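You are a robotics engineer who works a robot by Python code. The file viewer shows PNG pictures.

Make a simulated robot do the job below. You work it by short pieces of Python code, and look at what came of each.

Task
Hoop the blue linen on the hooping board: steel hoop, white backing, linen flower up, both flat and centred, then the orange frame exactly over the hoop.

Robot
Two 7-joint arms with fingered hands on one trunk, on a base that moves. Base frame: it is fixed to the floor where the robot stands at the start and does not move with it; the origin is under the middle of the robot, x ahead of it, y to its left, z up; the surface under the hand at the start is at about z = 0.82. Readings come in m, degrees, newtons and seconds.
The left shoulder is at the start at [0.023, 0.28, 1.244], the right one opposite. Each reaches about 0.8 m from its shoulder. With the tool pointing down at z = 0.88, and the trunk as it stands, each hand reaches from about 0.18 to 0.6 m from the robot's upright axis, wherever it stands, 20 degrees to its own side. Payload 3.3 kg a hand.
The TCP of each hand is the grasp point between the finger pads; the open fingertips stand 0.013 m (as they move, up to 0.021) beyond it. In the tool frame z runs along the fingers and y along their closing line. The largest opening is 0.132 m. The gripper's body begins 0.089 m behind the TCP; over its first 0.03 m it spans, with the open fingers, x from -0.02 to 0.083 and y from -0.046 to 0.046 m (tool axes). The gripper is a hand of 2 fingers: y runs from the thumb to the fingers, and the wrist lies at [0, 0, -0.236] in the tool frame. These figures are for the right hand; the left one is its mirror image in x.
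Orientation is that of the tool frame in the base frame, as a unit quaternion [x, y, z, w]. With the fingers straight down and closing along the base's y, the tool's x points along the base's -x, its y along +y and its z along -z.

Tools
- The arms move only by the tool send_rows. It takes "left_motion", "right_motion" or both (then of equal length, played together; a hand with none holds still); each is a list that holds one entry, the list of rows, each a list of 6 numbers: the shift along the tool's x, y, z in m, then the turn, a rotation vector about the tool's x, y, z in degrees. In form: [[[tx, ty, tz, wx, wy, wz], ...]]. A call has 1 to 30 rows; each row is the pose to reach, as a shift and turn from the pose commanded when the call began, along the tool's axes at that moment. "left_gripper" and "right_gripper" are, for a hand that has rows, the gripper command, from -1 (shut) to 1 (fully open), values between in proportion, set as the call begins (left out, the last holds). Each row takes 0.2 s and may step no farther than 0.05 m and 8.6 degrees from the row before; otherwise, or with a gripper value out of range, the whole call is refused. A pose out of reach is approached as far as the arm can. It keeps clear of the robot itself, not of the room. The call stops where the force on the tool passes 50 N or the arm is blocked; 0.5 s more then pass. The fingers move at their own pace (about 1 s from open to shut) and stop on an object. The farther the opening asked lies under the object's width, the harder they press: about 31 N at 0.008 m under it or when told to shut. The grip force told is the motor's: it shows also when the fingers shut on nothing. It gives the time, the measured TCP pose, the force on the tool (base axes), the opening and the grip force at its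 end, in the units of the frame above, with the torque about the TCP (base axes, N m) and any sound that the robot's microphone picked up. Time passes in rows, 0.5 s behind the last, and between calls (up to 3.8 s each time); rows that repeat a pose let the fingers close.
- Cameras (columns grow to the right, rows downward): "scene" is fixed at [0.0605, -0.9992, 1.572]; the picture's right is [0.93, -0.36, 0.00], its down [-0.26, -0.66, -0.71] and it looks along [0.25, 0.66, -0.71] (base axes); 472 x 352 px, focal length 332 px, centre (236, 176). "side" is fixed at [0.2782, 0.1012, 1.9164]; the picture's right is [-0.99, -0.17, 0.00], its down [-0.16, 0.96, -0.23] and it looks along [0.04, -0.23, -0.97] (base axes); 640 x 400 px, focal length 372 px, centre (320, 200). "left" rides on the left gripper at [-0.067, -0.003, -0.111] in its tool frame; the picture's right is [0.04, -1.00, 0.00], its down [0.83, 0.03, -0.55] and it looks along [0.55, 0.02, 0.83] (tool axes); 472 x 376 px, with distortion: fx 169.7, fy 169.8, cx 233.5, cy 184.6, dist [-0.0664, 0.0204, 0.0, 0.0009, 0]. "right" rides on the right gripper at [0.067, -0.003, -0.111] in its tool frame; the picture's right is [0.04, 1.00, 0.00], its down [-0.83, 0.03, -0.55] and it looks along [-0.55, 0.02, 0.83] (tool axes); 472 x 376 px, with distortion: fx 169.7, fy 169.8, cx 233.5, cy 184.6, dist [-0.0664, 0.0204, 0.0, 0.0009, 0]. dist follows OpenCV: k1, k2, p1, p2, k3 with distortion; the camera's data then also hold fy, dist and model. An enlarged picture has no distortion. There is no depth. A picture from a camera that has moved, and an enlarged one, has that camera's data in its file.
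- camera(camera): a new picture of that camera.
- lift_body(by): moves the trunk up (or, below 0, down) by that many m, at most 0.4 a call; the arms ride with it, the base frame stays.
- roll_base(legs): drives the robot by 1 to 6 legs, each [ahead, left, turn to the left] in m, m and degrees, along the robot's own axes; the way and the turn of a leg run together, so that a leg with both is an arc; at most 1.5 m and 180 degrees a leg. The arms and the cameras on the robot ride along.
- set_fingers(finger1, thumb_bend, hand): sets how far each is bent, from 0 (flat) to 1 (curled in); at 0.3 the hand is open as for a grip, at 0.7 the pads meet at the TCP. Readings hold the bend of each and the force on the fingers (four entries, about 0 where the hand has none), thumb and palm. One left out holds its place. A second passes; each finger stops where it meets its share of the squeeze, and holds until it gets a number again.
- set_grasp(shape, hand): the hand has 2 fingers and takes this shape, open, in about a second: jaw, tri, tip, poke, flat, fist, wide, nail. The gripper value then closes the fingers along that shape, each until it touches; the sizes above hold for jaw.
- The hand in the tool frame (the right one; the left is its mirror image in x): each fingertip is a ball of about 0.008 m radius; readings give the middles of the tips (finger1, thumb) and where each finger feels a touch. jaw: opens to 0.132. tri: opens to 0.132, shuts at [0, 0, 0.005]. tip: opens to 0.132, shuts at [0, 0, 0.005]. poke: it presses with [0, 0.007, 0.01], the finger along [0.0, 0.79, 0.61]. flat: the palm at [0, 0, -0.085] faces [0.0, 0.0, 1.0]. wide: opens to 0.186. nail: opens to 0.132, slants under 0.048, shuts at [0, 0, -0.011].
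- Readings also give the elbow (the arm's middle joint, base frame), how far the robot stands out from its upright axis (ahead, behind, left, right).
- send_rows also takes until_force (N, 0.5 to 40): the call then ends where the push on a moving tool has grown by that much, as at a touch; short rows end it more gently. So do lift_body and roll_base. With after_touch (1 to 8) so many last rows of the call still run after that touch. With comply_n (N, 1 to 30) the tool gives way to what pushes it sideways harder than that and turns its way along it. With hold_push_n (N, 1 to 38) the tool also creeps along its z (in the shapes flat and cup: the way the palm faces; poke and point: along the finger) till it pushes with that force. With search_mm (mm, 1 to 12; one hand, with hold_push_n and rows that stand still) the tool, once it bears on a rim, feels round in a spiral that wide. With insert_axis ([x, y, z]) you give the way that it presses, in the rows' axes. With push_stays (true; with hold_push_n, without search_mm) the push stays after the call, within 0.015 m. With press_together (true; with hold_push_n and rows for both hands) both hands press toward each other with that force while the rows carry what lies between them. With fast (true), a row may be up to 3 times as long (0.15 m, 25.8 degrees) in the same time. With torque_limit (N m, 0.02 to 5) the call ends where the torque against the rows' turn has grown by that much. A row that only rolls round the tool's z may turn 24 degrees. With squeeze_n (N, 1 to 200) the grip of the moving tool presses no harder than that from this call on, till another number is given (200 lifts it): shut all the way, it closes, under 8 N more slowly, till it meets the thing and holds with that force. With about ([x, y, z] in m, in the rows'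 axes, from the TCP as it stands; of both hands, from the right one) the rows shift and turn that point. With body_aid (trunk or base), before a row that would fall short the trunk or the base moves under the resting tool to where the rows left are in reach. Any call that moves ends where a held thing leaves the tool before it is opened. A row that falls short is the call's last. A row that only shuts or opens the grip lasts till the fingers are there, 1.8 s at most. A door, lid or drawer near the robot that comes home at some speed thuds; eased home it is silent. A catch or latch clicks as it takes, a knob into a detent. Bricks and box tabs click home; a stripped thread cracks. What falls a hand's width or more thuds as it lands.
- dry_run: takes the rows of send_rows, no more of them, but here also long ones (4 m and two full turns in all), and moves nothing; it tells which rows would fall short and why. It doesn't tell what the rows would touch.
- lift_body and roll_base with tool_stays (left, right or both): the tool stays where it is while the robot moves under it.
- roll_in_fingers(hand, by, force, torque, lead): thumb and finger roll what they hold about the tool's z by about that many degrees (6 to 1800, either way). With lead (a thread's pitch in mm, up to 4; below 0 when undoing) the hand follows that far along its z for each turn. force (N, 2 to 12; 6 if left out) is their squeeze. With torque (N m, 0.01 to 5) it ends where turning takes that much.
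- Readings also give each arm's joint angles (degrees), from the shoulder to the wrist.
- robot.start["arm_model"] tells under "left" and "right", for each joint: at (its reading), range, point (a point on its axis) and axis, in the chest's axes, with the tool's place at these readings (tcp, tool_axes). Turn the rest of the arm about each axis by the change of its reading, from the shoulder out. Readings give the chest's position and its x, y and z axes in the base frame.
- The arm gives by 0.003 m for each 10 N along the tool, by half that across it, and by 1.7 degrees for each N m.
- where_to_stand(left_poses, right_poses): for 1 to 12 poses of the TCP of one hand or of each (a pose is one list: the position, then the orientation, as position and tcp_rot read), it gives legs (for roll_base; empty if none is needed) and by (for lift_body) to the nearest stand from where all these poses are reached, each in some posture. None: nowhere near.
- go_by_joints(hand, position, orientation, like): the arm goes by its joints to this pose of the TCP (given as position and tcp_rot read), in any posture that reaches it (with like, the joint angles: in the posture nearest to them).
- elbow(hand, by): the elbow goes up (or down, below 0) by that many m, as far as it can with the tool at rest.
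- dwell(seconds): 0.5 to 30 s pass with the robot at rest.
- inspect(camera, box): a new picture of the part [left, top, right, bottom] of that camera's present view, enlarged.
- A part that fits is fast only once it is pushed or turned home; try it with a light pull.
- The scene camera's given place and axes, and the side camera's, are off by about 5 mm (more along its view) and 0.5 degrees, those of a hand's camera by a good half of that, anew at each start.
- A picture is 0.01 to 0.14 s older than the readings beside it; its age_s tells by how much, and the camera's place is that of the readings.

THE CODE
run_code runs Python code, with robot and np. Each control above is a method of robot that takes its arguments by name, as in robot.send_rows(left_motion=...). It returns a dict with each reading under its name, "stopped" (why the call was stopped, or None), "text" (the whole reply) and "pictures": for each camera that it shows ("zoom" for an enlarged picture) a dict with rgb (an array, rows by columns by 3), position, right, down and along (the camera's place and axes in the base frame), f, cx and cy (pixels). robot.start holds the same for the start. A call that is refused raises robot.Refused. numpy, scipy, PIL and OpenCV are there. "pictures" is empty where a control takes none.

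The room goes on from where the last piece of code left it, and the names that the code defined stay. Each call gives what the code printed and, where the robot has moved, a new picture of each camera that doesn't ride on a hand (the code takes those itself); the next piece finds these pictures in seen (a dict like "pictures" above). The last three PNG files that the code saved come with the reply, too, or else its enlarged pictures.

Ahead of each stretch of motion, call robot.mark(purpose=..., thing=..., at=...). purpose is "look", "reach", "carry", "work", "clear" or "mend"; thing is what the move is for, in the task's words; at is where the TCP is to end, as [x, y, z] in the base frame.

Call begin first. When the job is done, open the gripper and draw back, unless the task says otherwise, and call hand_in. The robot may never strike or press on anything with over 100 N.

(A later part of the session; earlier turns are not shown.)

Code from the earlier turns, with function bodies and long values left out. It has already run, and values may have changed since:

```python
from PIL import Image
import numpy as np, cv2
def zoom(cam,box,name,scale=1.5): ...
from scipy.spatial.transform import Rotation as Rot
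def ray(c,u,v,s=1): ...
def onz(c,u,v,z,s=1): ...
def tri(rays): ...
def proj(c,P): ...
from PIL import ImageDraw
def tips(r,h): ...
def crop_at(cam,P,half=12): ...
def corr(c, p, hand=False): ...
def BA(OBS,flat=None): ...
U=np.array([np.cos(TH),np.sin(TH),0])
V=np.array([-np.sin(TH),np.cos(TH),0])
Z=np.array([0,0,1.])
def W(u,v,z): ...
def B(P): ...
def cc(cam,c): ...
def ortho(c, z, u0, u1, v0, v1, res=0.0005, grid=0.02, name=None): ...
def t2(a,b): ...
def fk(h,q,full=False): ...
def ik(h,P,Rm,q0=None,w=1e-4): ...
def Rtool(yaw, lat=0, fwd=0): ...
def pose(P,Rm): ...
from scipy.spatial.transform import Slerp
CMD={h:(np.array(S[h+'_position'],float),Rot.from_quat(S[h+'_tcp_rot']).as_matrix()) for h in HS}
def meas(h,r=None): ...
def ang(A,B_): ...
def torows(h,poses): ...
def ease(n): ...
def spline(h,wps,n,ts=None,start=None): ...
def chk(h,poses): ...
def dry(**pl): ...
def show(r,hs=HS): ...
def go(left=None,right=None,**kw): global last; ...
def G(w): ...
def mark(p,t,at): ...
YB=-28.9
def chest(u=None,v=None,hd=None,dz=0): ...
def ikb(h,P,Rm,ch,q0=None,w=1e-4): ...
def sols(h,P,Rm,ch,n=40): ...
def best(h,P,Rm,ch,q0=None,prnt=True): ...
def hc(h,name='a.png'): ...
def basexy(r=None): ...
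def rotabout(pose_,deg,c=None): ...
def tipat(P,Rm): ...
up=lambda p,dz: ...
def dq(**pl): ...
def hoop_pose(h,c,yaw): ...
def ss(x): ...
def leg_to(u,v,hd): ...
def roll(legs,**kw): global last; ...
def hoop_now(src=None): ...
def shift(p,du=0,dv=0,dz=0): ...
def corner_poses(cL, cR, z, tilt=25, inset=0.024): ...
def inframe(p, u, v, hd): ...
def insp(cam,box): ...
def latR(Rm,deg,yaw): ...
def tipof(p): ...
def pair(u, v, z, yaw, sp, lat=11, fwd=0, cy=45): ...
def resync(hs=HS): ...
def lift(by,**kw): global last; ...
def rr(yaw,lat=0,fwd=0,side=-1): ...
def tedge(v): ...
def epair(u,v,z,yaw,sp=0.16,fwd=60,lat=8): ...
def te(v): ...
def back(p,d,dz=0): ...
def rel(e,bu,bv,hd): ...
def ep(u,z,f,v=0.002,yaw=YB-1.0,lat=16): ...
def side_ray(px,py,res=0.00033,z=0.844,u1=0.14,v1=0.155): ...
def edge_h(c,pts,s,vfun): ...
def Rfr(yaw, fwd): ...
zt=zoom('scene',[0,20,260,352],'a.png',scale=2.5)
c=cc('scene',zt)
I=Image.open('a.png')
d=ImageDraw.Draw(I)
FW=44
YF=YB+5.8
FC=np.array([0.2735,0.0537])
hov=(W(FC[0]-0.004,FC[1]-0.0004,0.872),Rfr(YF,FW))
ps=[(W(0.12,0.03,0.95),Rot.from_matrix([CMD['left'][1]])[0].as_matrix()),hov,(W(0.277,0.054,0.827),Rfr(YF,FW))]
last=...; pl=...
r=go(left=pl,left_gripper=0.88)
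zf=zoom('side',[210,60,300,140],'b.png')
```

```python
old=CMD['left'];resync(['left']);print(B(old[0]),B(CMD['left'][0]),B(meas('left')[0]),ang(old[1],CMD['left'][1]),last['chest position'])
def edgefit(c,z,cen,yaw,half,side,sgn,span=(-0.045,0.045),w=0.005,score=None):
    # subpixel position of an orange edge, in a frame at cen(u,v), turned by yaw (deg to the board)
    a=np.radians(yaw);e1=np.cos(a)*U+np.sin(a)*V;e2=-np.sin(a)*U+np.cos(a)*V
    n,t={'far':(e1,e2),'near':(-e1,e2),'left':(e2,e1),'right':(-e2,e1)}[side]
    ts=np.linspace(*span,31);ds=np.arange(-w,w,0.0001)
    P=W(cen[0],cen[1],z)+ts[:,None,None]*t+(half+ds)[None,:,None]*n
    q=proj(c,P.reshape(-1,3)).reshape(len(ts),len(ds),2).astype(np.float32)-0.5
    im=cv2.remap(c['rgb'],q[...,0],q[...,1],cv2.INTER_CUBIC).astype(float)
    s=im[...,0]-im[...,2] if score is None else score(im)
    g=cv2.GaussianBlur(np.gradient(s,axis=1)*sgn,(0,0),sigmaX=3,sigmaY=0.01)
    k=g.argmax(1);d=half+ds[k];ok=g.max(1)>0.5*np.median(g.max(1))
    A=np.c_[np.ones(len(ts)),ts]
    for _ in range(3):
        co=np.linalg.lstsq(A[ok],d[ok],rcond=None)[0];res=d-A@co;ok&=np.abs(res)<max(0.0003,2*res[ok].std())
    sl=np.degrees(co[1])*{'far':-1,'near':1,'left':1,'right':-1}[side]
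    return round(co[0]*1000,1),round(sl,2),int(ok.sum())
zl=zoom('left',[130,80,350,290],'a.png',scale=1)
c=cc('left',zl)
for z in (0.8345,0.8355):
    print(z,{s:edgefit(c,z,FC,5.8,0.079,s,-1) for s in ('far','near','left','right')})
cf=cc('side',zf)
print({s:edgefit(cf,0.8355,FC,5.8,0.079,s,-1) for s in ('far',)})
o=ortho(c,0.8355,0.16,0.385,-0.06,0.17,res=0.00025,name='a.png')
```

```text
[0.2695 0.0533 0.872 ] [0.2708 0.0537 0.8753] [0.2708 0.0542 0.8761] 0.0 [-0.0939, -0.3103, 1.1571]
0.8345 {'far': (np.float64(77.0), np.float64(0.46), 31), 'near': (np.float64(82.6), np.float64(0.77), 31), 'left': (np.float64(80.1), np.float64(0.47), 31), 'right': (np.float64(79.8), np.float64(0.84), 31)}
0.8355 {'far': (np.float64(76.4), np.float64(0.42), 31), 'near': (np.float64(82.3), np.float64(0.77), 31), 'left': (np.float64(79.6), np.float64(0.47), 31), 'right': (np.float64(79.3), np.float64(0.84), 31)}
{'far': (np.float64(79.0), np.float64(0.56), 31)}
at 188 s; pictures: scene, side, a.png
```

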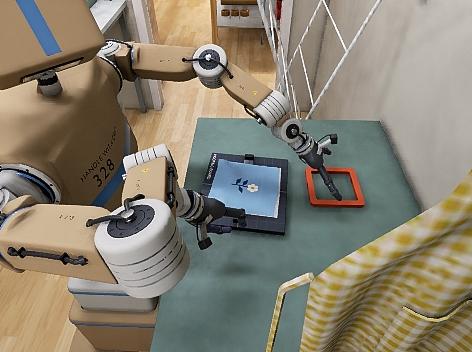

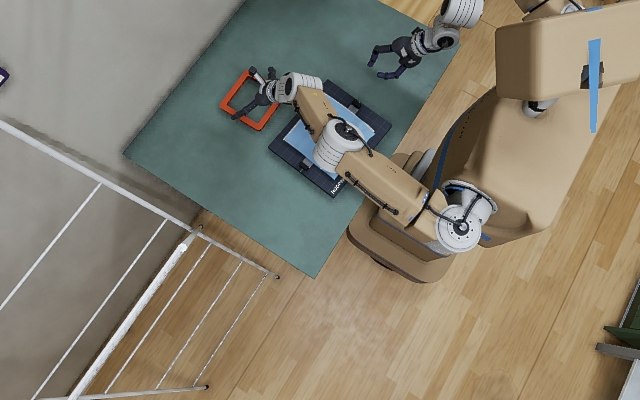

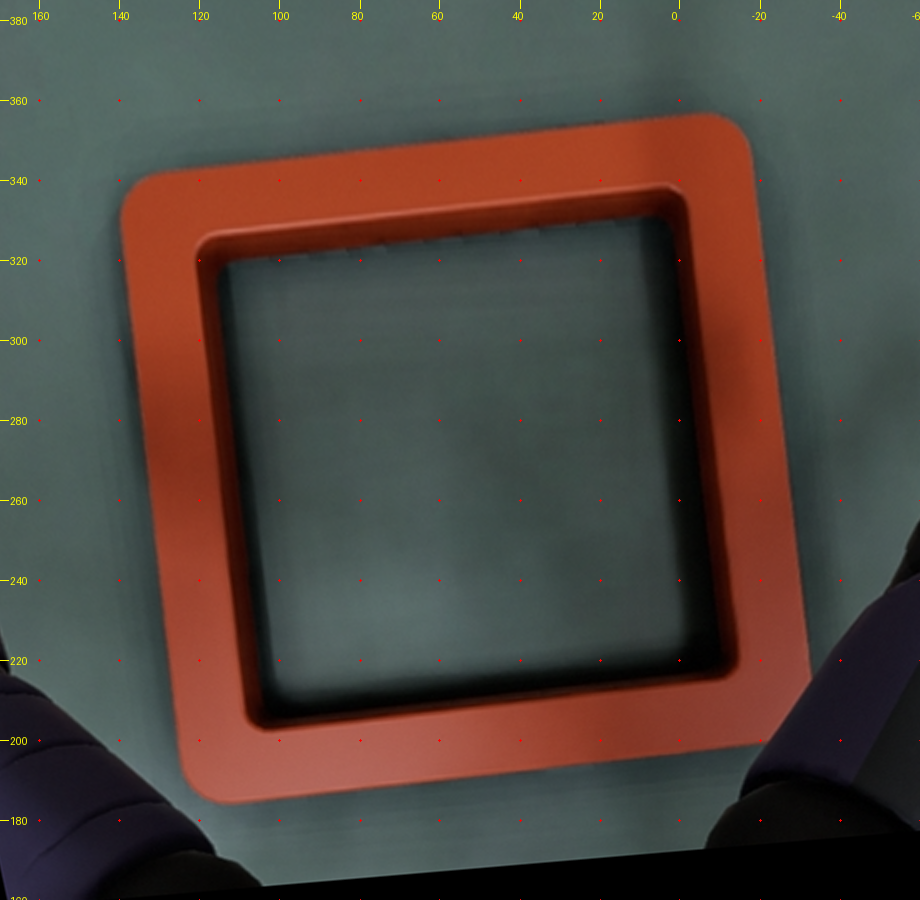

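```python
YF=YB+6.4;Rg=Rfr(YF,FW)
g=(W(0.272,0.0534,0.8304)+0.004*Rg[:,2],Rg)
pl=spline('left',[g],7)
t=dq(left=pl);print(t)
if t.startswith('every'):
    r=go(left=pl)
    p1=hc('left','a.png')
    if r['stopped'] is None and abs(r['left_contact_force'][2])<3:
        r=go(left=[g]*4,left_gripper=-1,squeeze_n=24)
        p2=hc('left','b.png')
        z2=zoom('scene',[295,155,385,225],'c.png')
```

```text
every row is in reach
t 190.5 stopped: None
  left uvz [0.2747 0.0527 0.8271] err [-0.5 -0.8 -0.4] 0.7deg F [0.0, 0.3, 1.0] T [-0.01, -0.02, 0.02] w 0.1742 gf 0.0 ff [0.0, 0.1, 0.0, 0.1, 0.1, 0.1]
     tips [[0.2581, 0.1466, 0.8342], [0.2783, -0.0432, 0.8333]] tool [[-0.0003, 0.0952, -0.0088], [0.0004, -0.0957, -0.01]] q [87.6, -5.0, -125.7, 34.2, -35.4, -9.3, -128.7] elbow [-0.1149  0.104   1.1177]
   ["left joints allow a turn about the tool's z of: [60.0, -310.0]"]
t 192.4 stopped: None
  left uvz [0.276  0.053  0.8276] err [ 0.7 -1.2  0.1] 0.6deg F [-1.9, 0.7, 2.6] T [-0.03, 0.02, 0.02] w 0.1599 gf 24.0 ff [23.7, 0.0, 0.1, 0.1, 23.9, 0.1]
     tips [[0.264, 0.1386, 0.8302], [0.2836, -0.0318, 0.8301]] tool [[0.0, 0.0864, -0.0034], [-0.0006, -0.0851, -0.0032]] q [87.6, -5.1, -125.7, 33.6, -35.2, -8.6, -129.0] elbow [-0.1167  0.1034  1.1181]
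   ["left joints allow a turn about the tool's z of: [60.0, -310.0]"]
at 192 s; pictures: scene, side, a.png, b.png, c.png
```

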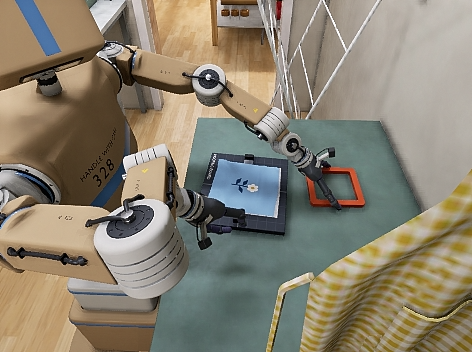

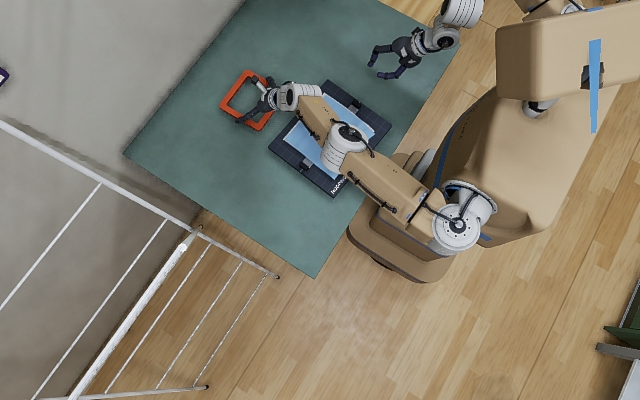

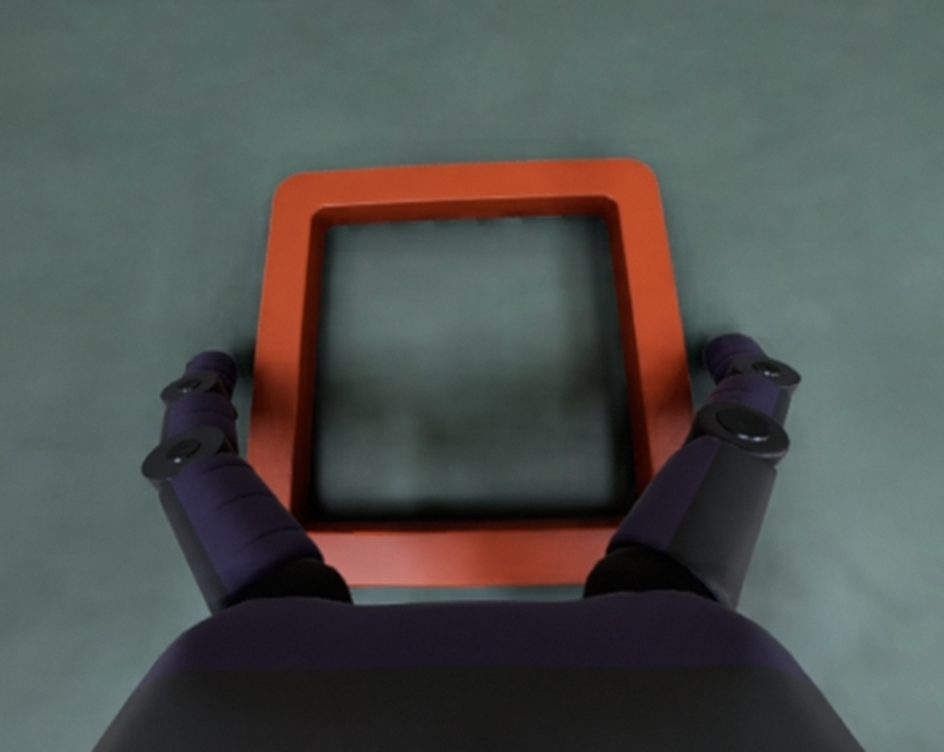

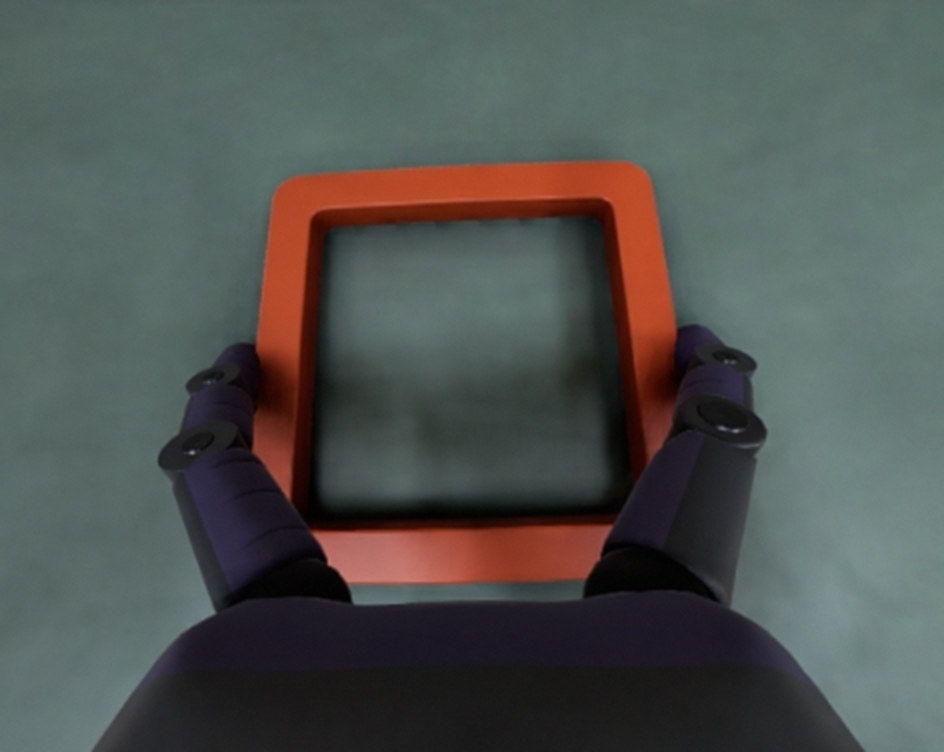

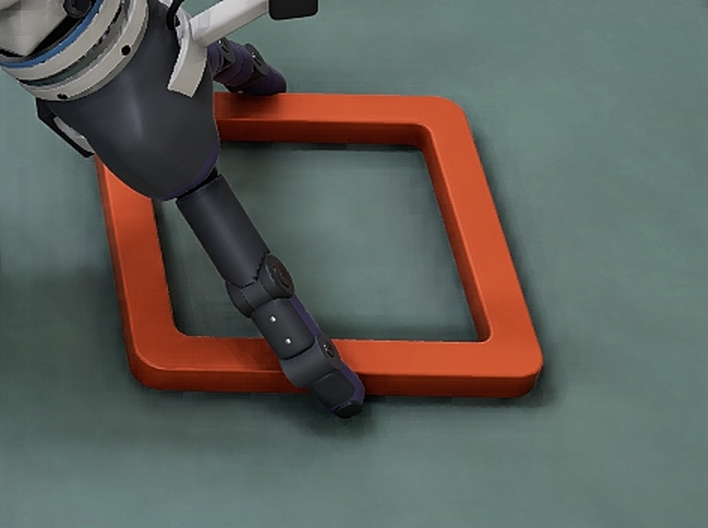

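```python
zg=zoom('left',[110,60,370,300],'a.png',scale=1)
cg=cc('left',zg)
print({s:edgefit(cg,0.8355,FC,6.4,0.0795,s,-1,span=(-0.045,0.045) if s in('far','near') else (0.02,0.06)) for s in ('far','near','left','right')})
gm=meas('left')
Rp=Rfr(YB,FW)
off=g[0]-W(0.2722,0.0537,0)   # TCP relative to the frame centre (height kept apart)
offp=Rot.from_euler('z',-6.4,degrees=True).apply(off)
hovp=(W(-0.0003,-0.0012,0)+offp+Z*(0.022+0.033),Rp)
w1=up(g,0.025);w1=(w1[0]-0.004*U,w1[1])
Rm_=Rfr(YB+3.5,FW)
w2=(W(0.19,0.04,0.895),Rfr(YB+5,FW));w3=(W(0.07,0.012,0.895),Rfr(YB+1.5,FW))
pl=spline('left',[w1,w2,w3,hovp],20,ts=[0.15,0.42,0.75,1])
print(B(hovp[0]),chk('left',pl))
t=dq(left=pl+[up(hovp,-0.02),up(hovp,-0.038)]);print(t)
mark('carry','orange frame',up(hovp,-0.033)[0])
if t.startswith('every'):
    r=go(left=pl)
    p1=hc('left','a.png')
    zb=zoom('side',[260,70,400,190],'b.png')
    z2=zoom('scene',[190,130,310,235],'c.png')
```

```text
{'far': (np.float64(76.3), np.float64(-0.18), 31), 'near': (np.float64(81.2), np.float64(0.28), 26), 'left': (np.float64(78.8), np.float64(-0.14), 31), 'right': (np.float64(79.0), np.float64(0.29), 31)}
[ 0.0022 -0.0015  0.8825] (np.float64(0.027640746391303213), np.float64(0.7070707070707108))
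every row is in reach
t 194.0 stopped: stopped in row 7 (left hand): the held thing left the tool; the commanded pose is now the measured one
  left uvz [0.2681 0.0536 0.8579] err [0. 0. 0.] 0.0deg F [-0.7, 0.4, -0.5] T [-0.01, -0.01, -0.03] w 0.0793 gf 0.0 ff [0.1, 0.0, 0.0, 0.1, 0.0, 0.0]
     tips [[0.2679, 0.0924, 0.854], [0.28, -0.0083, 0.8536]] tool [[-0.0001, 0.0385, 0.0058], [-0.0006, -0.0629, 0.0063]] q [91.9, -0.4, -119.9, 44.3, -39.6, -14.4, -129.3] elbow [-0.1154  0.1269  1.1445]
   ["left joints allow a turn about the tool's z of: [60.0, -340.0]", 'stopped in row 7 (left hand): the held thing left the tool; the commanded pose is now the measured one']
at 196 s; pictures: scene, side, a.png, b.png, c.png
```

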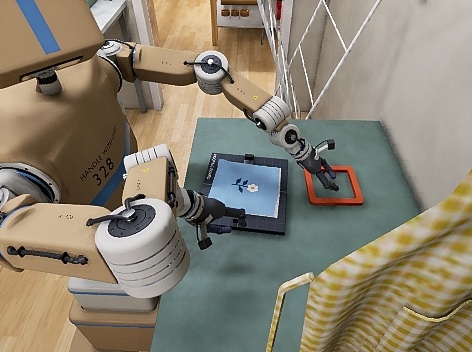

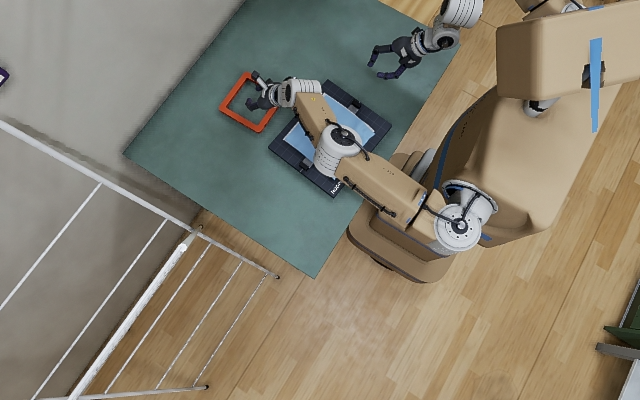

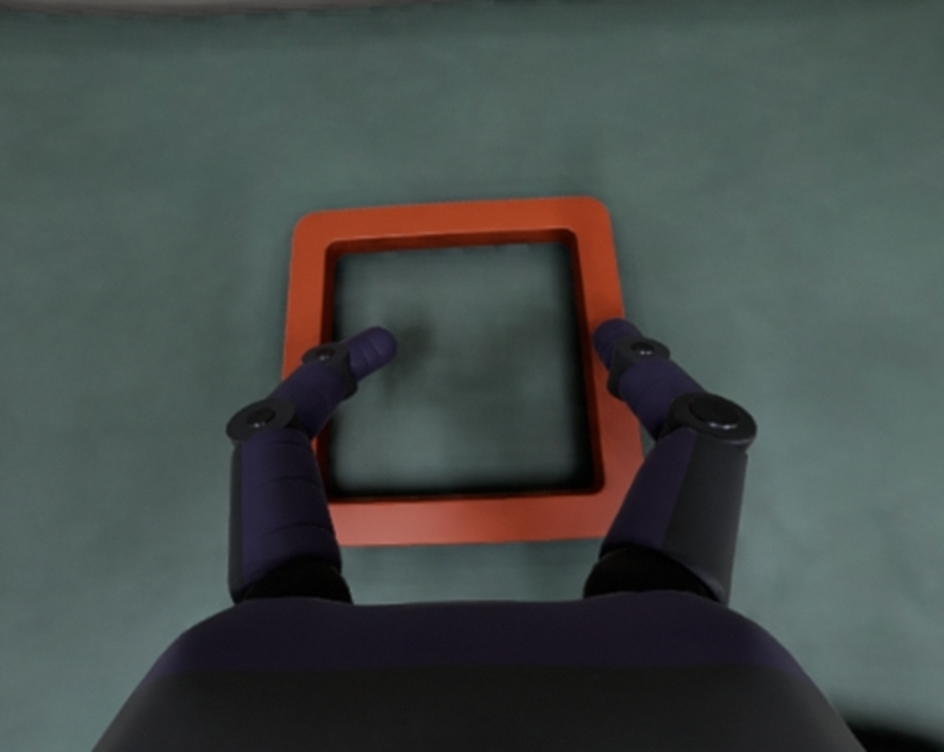

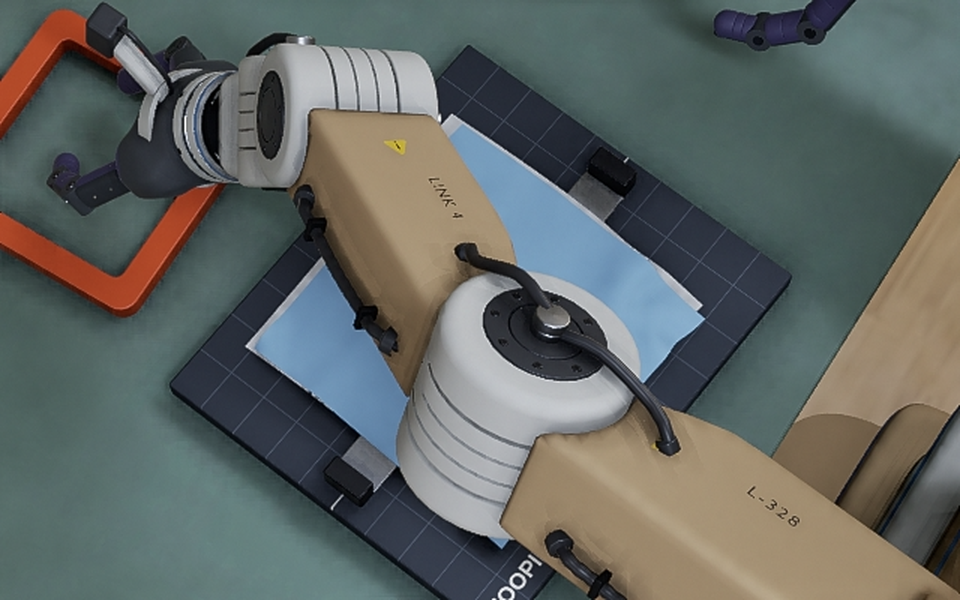

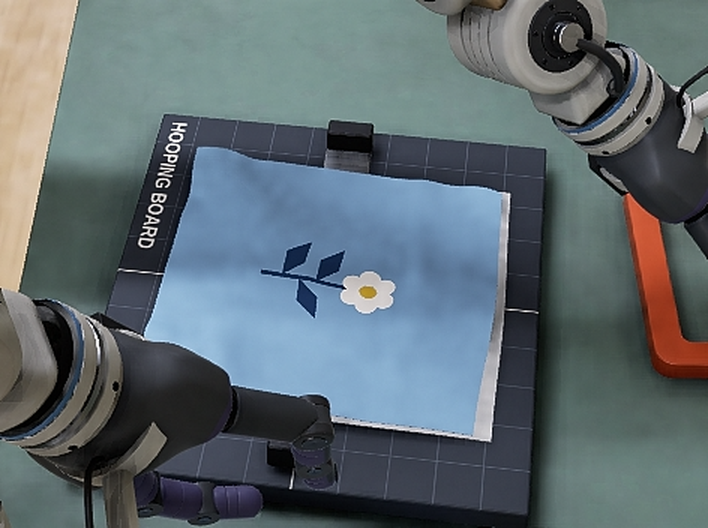

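```python
print(r['text'])
im=p2['rgb']
a=cv2.resize(im[155:260,65:150],None,fx=8,fy=8,interpolation=cv2.INTER_LANCZOS4);b=cv2.resize(im[150:255,315:400],None,fx=8,fy=8,interpolation=cv2.INTER_LANCZOS4)
I=np.concatenate([a,b],1).astype(float);I=(255*(I/255)**0.6).astype(np.uint8);Image.fromarray(I).save('a.png')
zl=zoom('left',[100,140,220,240],'b.png',scale=2)
zs=zoom('scene',[300,150,370,210],'c.png',scale=2)
```

```text
clock: 194.0
left_position: [0.5847, -0.4411, 0.8579]
left_tcp_rot: [0.181, 0.907, -0.072, 0.373]
left_contact_force: [-0.7, 0.4, -0.5]
left_ft_torque: [-0.01, -0.01, -0.03]
left_gripper_width: 0.0793
left_finger_force: 0.0
left_shape: wide
left_bend: [0.51, 0.45]
left_finger forces: [0.1, 0.0, 0.0, 0.1, 0.0, 0.0]
left_fingertips: [[-0.0001, 0.0385, 0.0058], [-0.0006, -0.0629, 0.0063]]
left_joint angles: [91.9, -0.4, -119.9, 44.3, -39.6, -14.4, -129.3]
left_elbow: [0.2844, -0.1916, 1.1445]
right_position: [0.2203, -0.5522, 0.9316]
right_tcp_rot: [-0.56, 0.762, -0.174, 0.275]
right_contact_force: [0.8, 0.0, 0.5]
right_ft_torque: [0.0, -0.02, -0.01]
right_gripper_width: 0.0257
right_finger_force: 0.0
right_shape: jaw
right_bend: [0.62, 0.62]
right_finger forces: [0.0, 0.1, 0.0, 0.1, 0.0, 0.0]
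right_fingertips: [[0.0001, 0.0213, 0.0059], [0.0004, -0.0218, 0.0046]]
right_joint angles: [110.2, 21.8, -102.7, 135.7, -71.4, -30.5, 17.1]
right_elbow: [0.0262, -0.7538, 1.2447]
left joints allow a turn about the tool's z of: [60.0, -340.0]
trunk travel left (down, up): [-0.439, 0.322]
robot x, y, heading: [-0.1048, -0.3019, -22.7]
stands out: [0.707, 0.312, 0.342, 0.431]
chest position: [-0.0943, -0.3096, 1.1602]
chest axes: [[0.9212, -0.3871, -0.0409], [0.3874, 0.9219, 0.0008], [0.0374, -0.0166, 0.9992]]
stopped in row 7 (left hand): the held thing left the tool; the commanded pose is now the measured one
at 196 s; pictures: a.png, b.png, c.png
```

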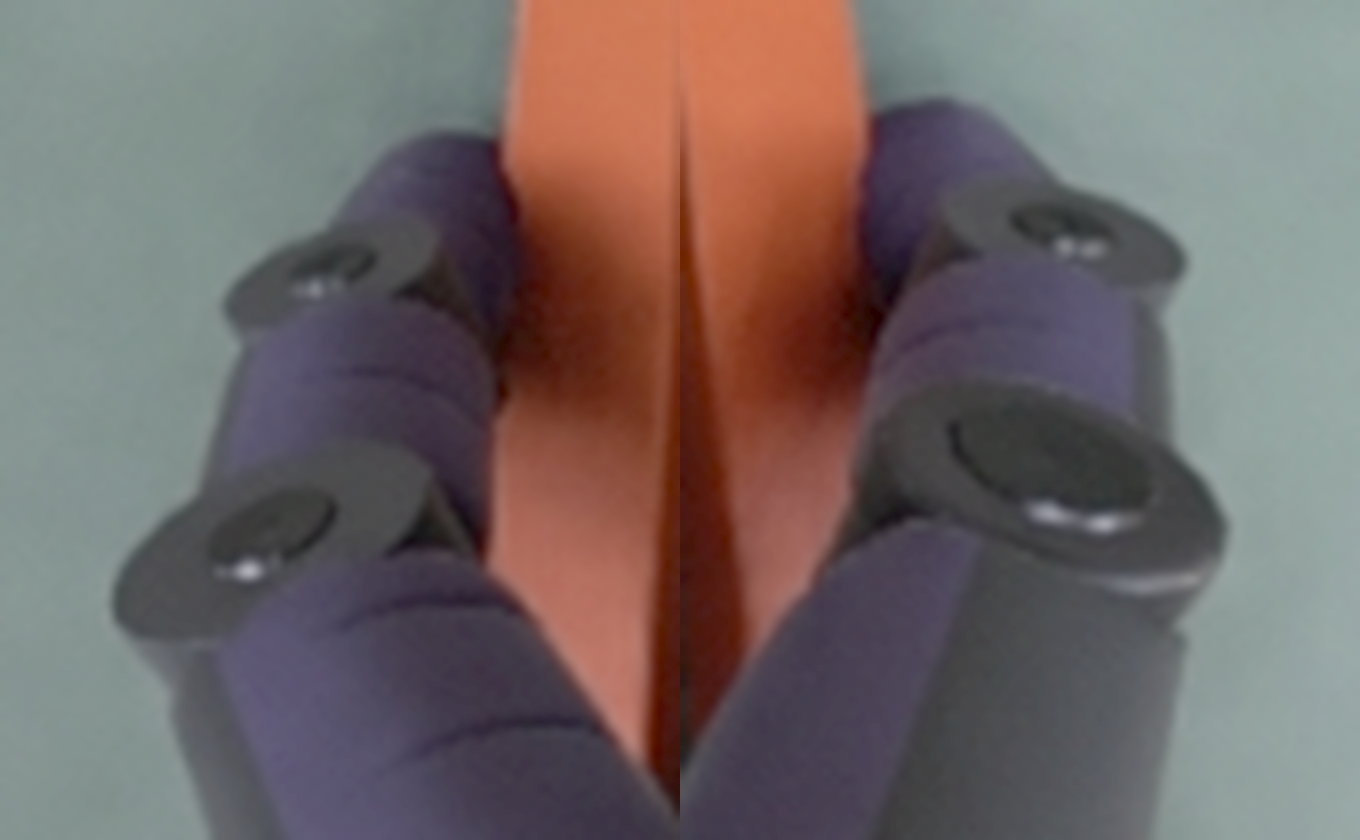

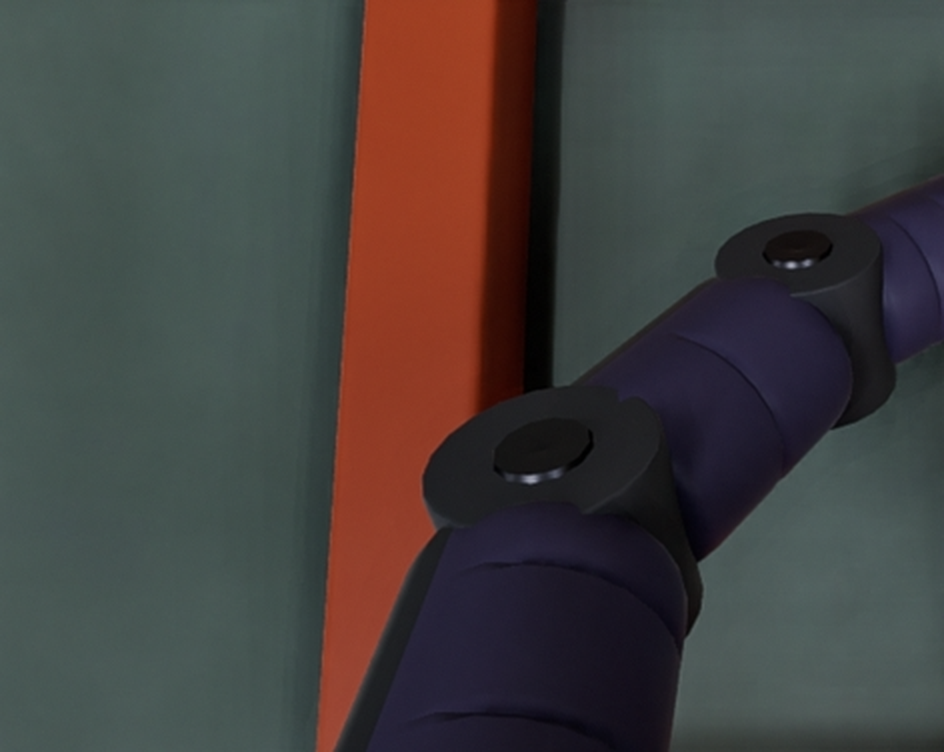

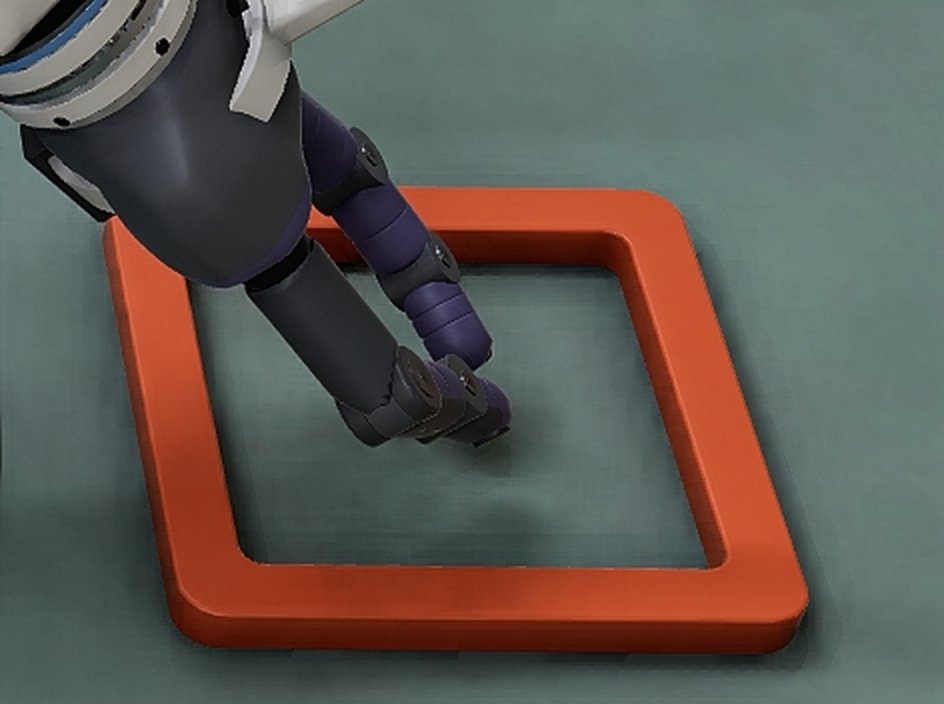

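```python
c=cc('left',p2)
def tooly(c,px,py,x,pose):
    o,d=ray(c,px+0.0,py+0.0);o=pose[1].T@(o-pose[0]);d=pose[1].T@d
    return np.round(o+d*(x-o[0])/d[0],4)
for n,q,xs in [('L distal',(106.6,188.5),(-0.009,-0.011)),('L mid',(98.75,221.25),(-0.011,-0.013)),('R distal',(362.5,178.5),(-0.009,-0.011)),('R mid',(361.25,207.75),(-0.011,-0.013))]:
    print(n,[tooly(c,*q,x,gm) for x in xs])
# overlay tip balls
I=Image.open('a.png');d=ImageDraw.Draw(I)
for t,(ox,oy,sx) in (([0.0,0.0864,-0.0034],(65,155,0)),([-0.0006,-0.0851,-0.0032],(315,150,680))):
    P=gm[0]+gm[1]@np.array(t);o=np.array(c['position']);n=(P-o)/np.linalg.norm(P-o);a=np.cross(n,[0,0,1.]);a/=np.linalg.norm(a);b=np.cross(n,a)
    q=proj(c,np.array([P+0.008*(np.cos(k)*a+np.sin(k)*b) for k in np.linspace(0,6.3,40)]))
    d.line([((x-ox)*8+sx,(y-oy)*8) for x,y in q],fill='lime')
I.save('a.png')
zf=zoom('side',[210,60,300,140],'b.png')
of=ortho(cc('side',zf),0.834,0.16,0.385,-0.06,0.17,res=0.0003,name='b.png')
zl=zoom('left',[110,60,370,300],'c.png',scale=1)
o=ortho(cc('left',zl),0.834,0.16,0.385,-0.06,0.17,res=0.0003,name='c.png')
print({s:edgefit(cc('left',zl),0.834,(0.272,0.061),7,0.0795,s,-1,span=(-0.045,0.045) if s in('far','near') else (0.03,0.06)) for s in ('far','near','left','right')})
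```

```text
L distal [array([-0.009 ,  0.0788, -0.0318]), array([-0.011 ,  0.0759, -0.0347])]
L mid [array([-0.011 ,  0.0623, -0.0619]), array([-0.013 ,  0.0599, -0.0638])]
R distal [array([-0.009 , -0.0797, -0.0299]), array([-0.011 , -0.0769, -0.0329])]
R mid [array([-0.011 , -0.0604, -0.0578]), array([-0.013 , -0.0583, -0.0599])]
{'far': (np.float64(75.4), np.float64(0.24), 31), 'near': (np.float64(84.4), np.float64(0.0), 20), 'left': (np.float64(80.0), np.float64(0.25), 31), 'right': (np.float64(80.7), np.float64(0.69), 31)}
at 196 s; pictures: a.png, b.png, c.png
```

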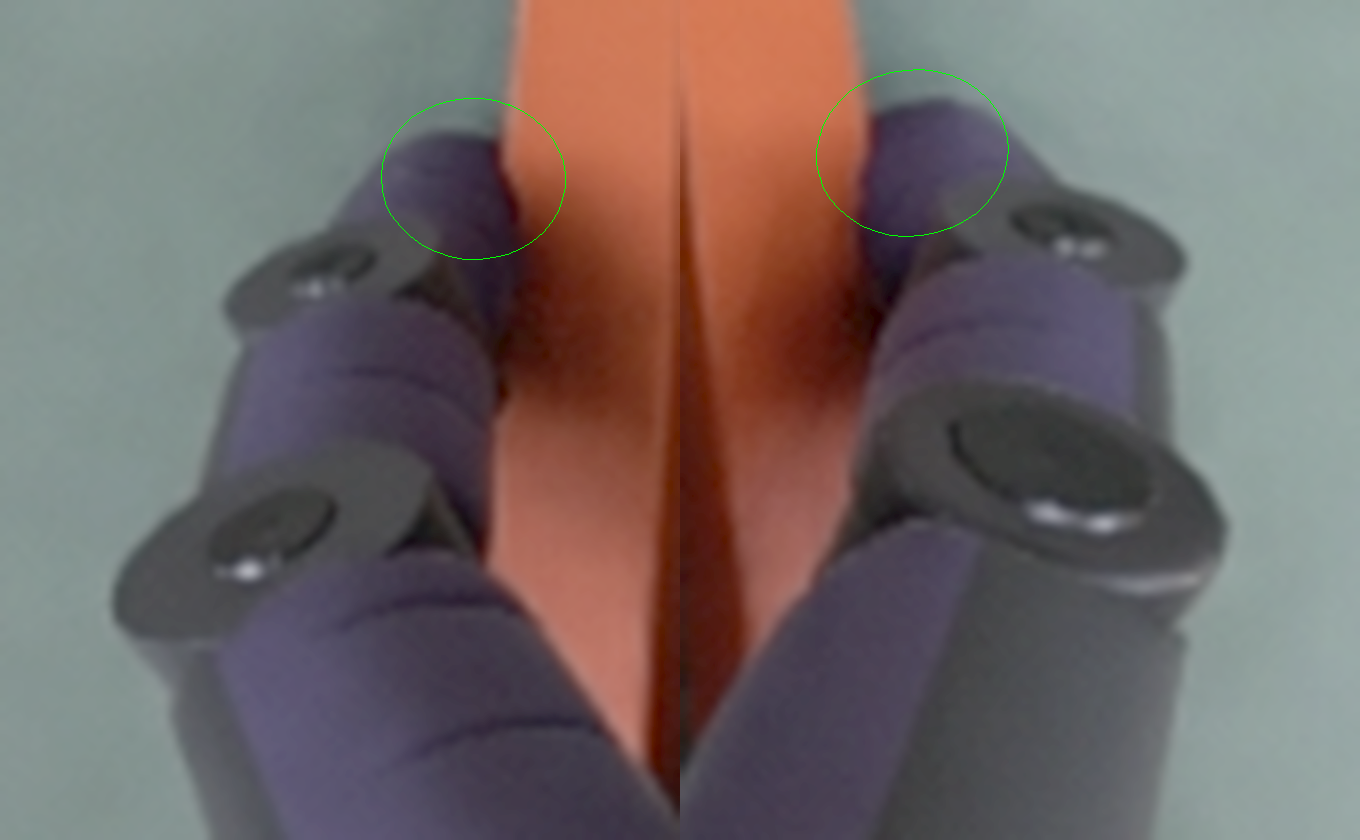

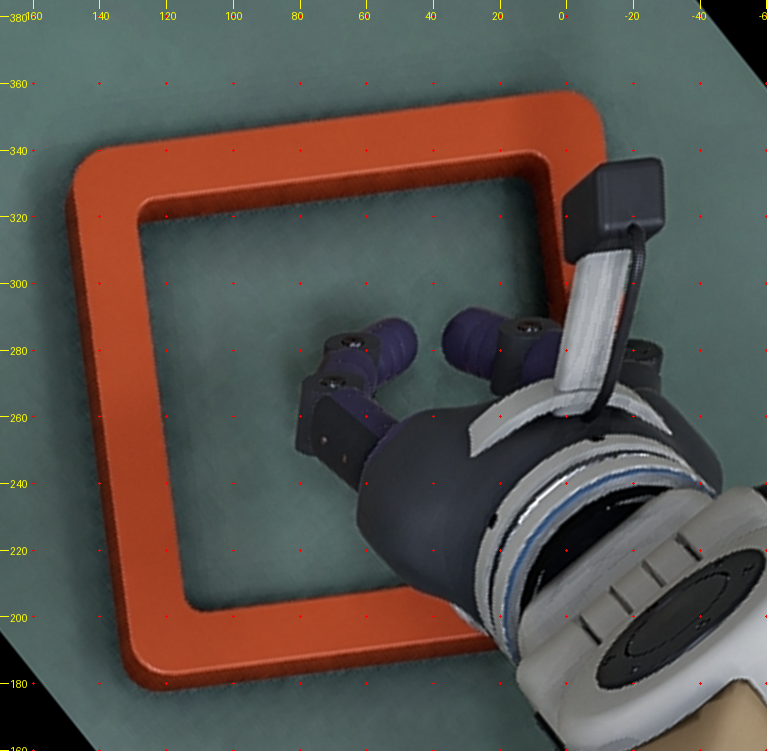

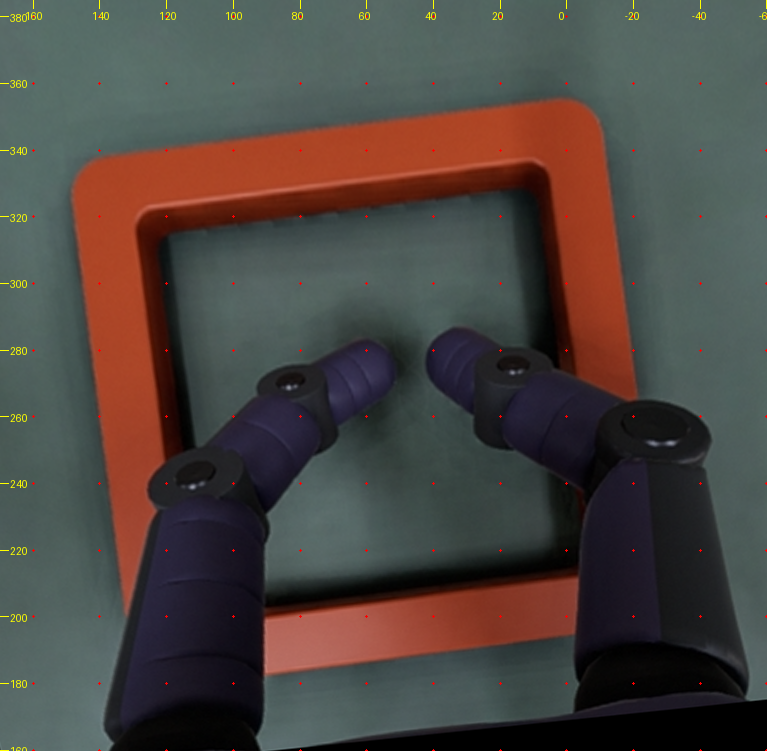

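```python
resync(['left']);print(B(CMD['left'][0]),B(meas('left')[0]))
YF=YB+7.3;Rg=Rfr(YF,FW)
bar=np.array([0.260,0.1306])
gA=tipat(W(bar[0],bar[1],0.8345),Rg)
w1=tipat(W(0.262,0.118,0.857),Rg);w2=tipat(W(bar[0],bar[1],0.849),Rg)
pl=spline('left',[w1,w2,gA],10,ts=[0.5,0.75,1])
t=dq(left=pl);print(t)
mark('mend','orange frame',gA[0]-0.004*Z)
if t.startswith('every'):
    r=go(left=pl,left_gripper=0.040/0.093-1)
    zl=zoom('left',[160,110,320,240],'a.png',scale=2)
    zs=zoom('scene',[295,140,365,200],'c.png',scale=2)
```

```text
[0.267  0.0594 0.8561] [0.2681 0.0536 0.8579]
every row is in reach
t 199.4 stopped: None
  left uvz [0.258  0.1243 0.8379] err [-1.6 -5.9 -0.2] 0.3deg F [-0.4, -0.6, -0.1] T [0.02, 0.03, 0.01] w 0.0373 gf 0.1 ff [0.1, 0.0, 0.0, 0.0, 0.0, 0.0]
     tips [[0.259, 0.1513, 0.8335], [0.2661, 0.0974, 0.8341]] tool [[-0.0002, 0.0267, 0.0062], [-0.0005, -0.0276, 0.006]] q [93.0, 10.2, -125.0, 53.5, -33.1, -14.2, -128.6] elbow [-0.1194  0.181   1.1481]
   ["left joints allow a turn about the tool's z of: [60.0, -360.0]"]
at 199 s; pictures: scene, side, a.png, c.png
```

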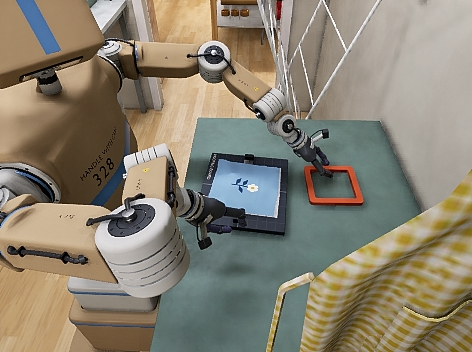

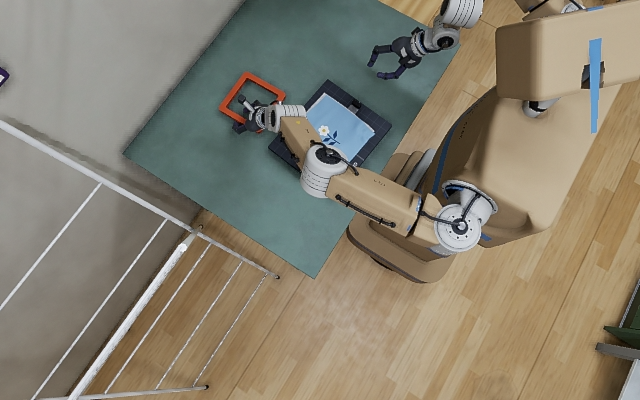

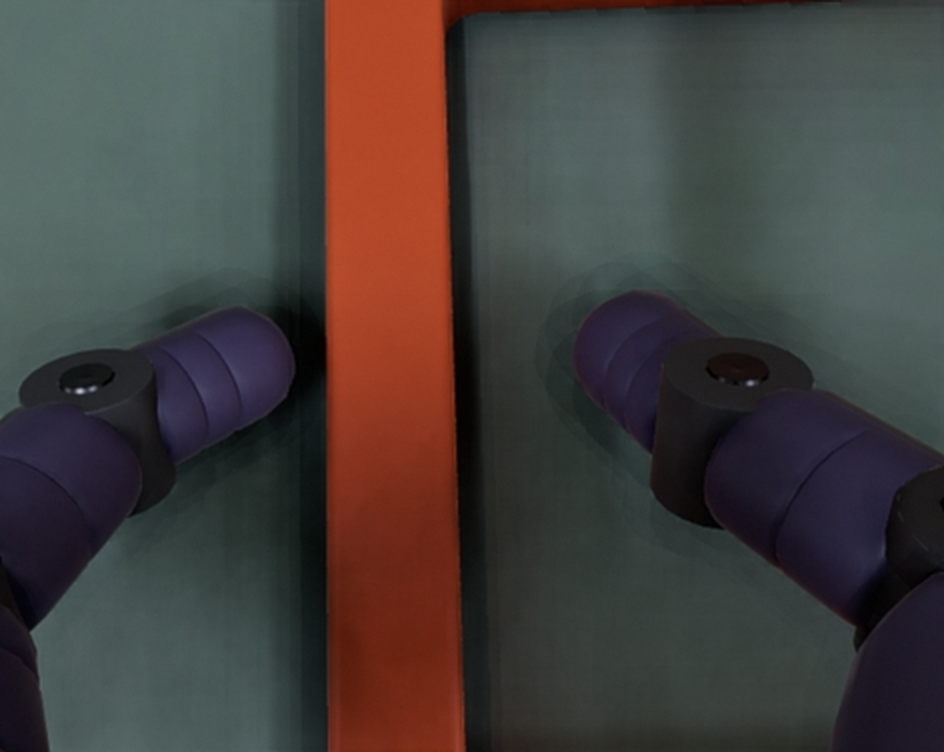

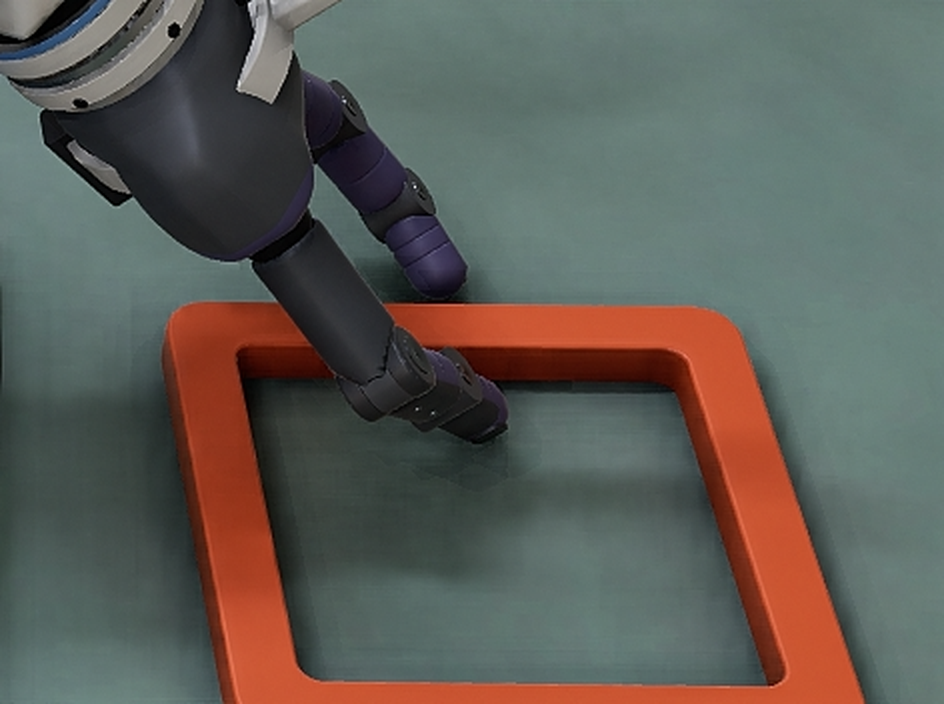

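```python
resync(['left']);print(B(CMD['left'][0]),B(meas('left')[0]))
tm=np.mean(tips(last,'left'),0)
dl=W(0.261,0.1304,0.8302)-tm;print(B(tm),dl)
g=(CMD['left'][0]+dl,CMD['left'][1])
r=go(left=spline('left',[g],3)+[g]*5,left_gripper=-1,squeeze_n=200)
zl=zoom('left',[160,110,320,240],'a.png',scale=2)
zs=zoom('scene',[295,140,365,200],'c.png',scale=2)
```

```text
[0.2576 0.124  0.8381] [0.258  0.1243 0.8379]
[0.2625 0.1244 0.8338] [ 0.0016  0.006  -0.0036]
t 201.1 stopped: None
  left uvz [0.2556 0.1301 0.835 ] err [-0.4  0.3  0.4] 0.3deg F [-0.1, -0.3, -0.4] T [0.03, 0.01, -0.02] w 0.0126 gf 31.0 ff [30.2, 0.0, 0.1, 0.0, 30.2, 0.0]
     tips [[0.2571, 0.1445, 0.8313], [0.2606, 0.1179, 0.8331]] tool [[0.0001, 0.0141, 0.005], [-0.0011, -0.0128, 0.0038]] q [92.8, 11.2, -125.4, 54.2, -32.4, -14.5, -128.9] elbow [-0.1207  0.1881  1.1463]
   ["left joints allow a turn about the tool's z of: [60.0, -360.0]"]
at 201 s; pictures: scene, side, a.png, c.png
```

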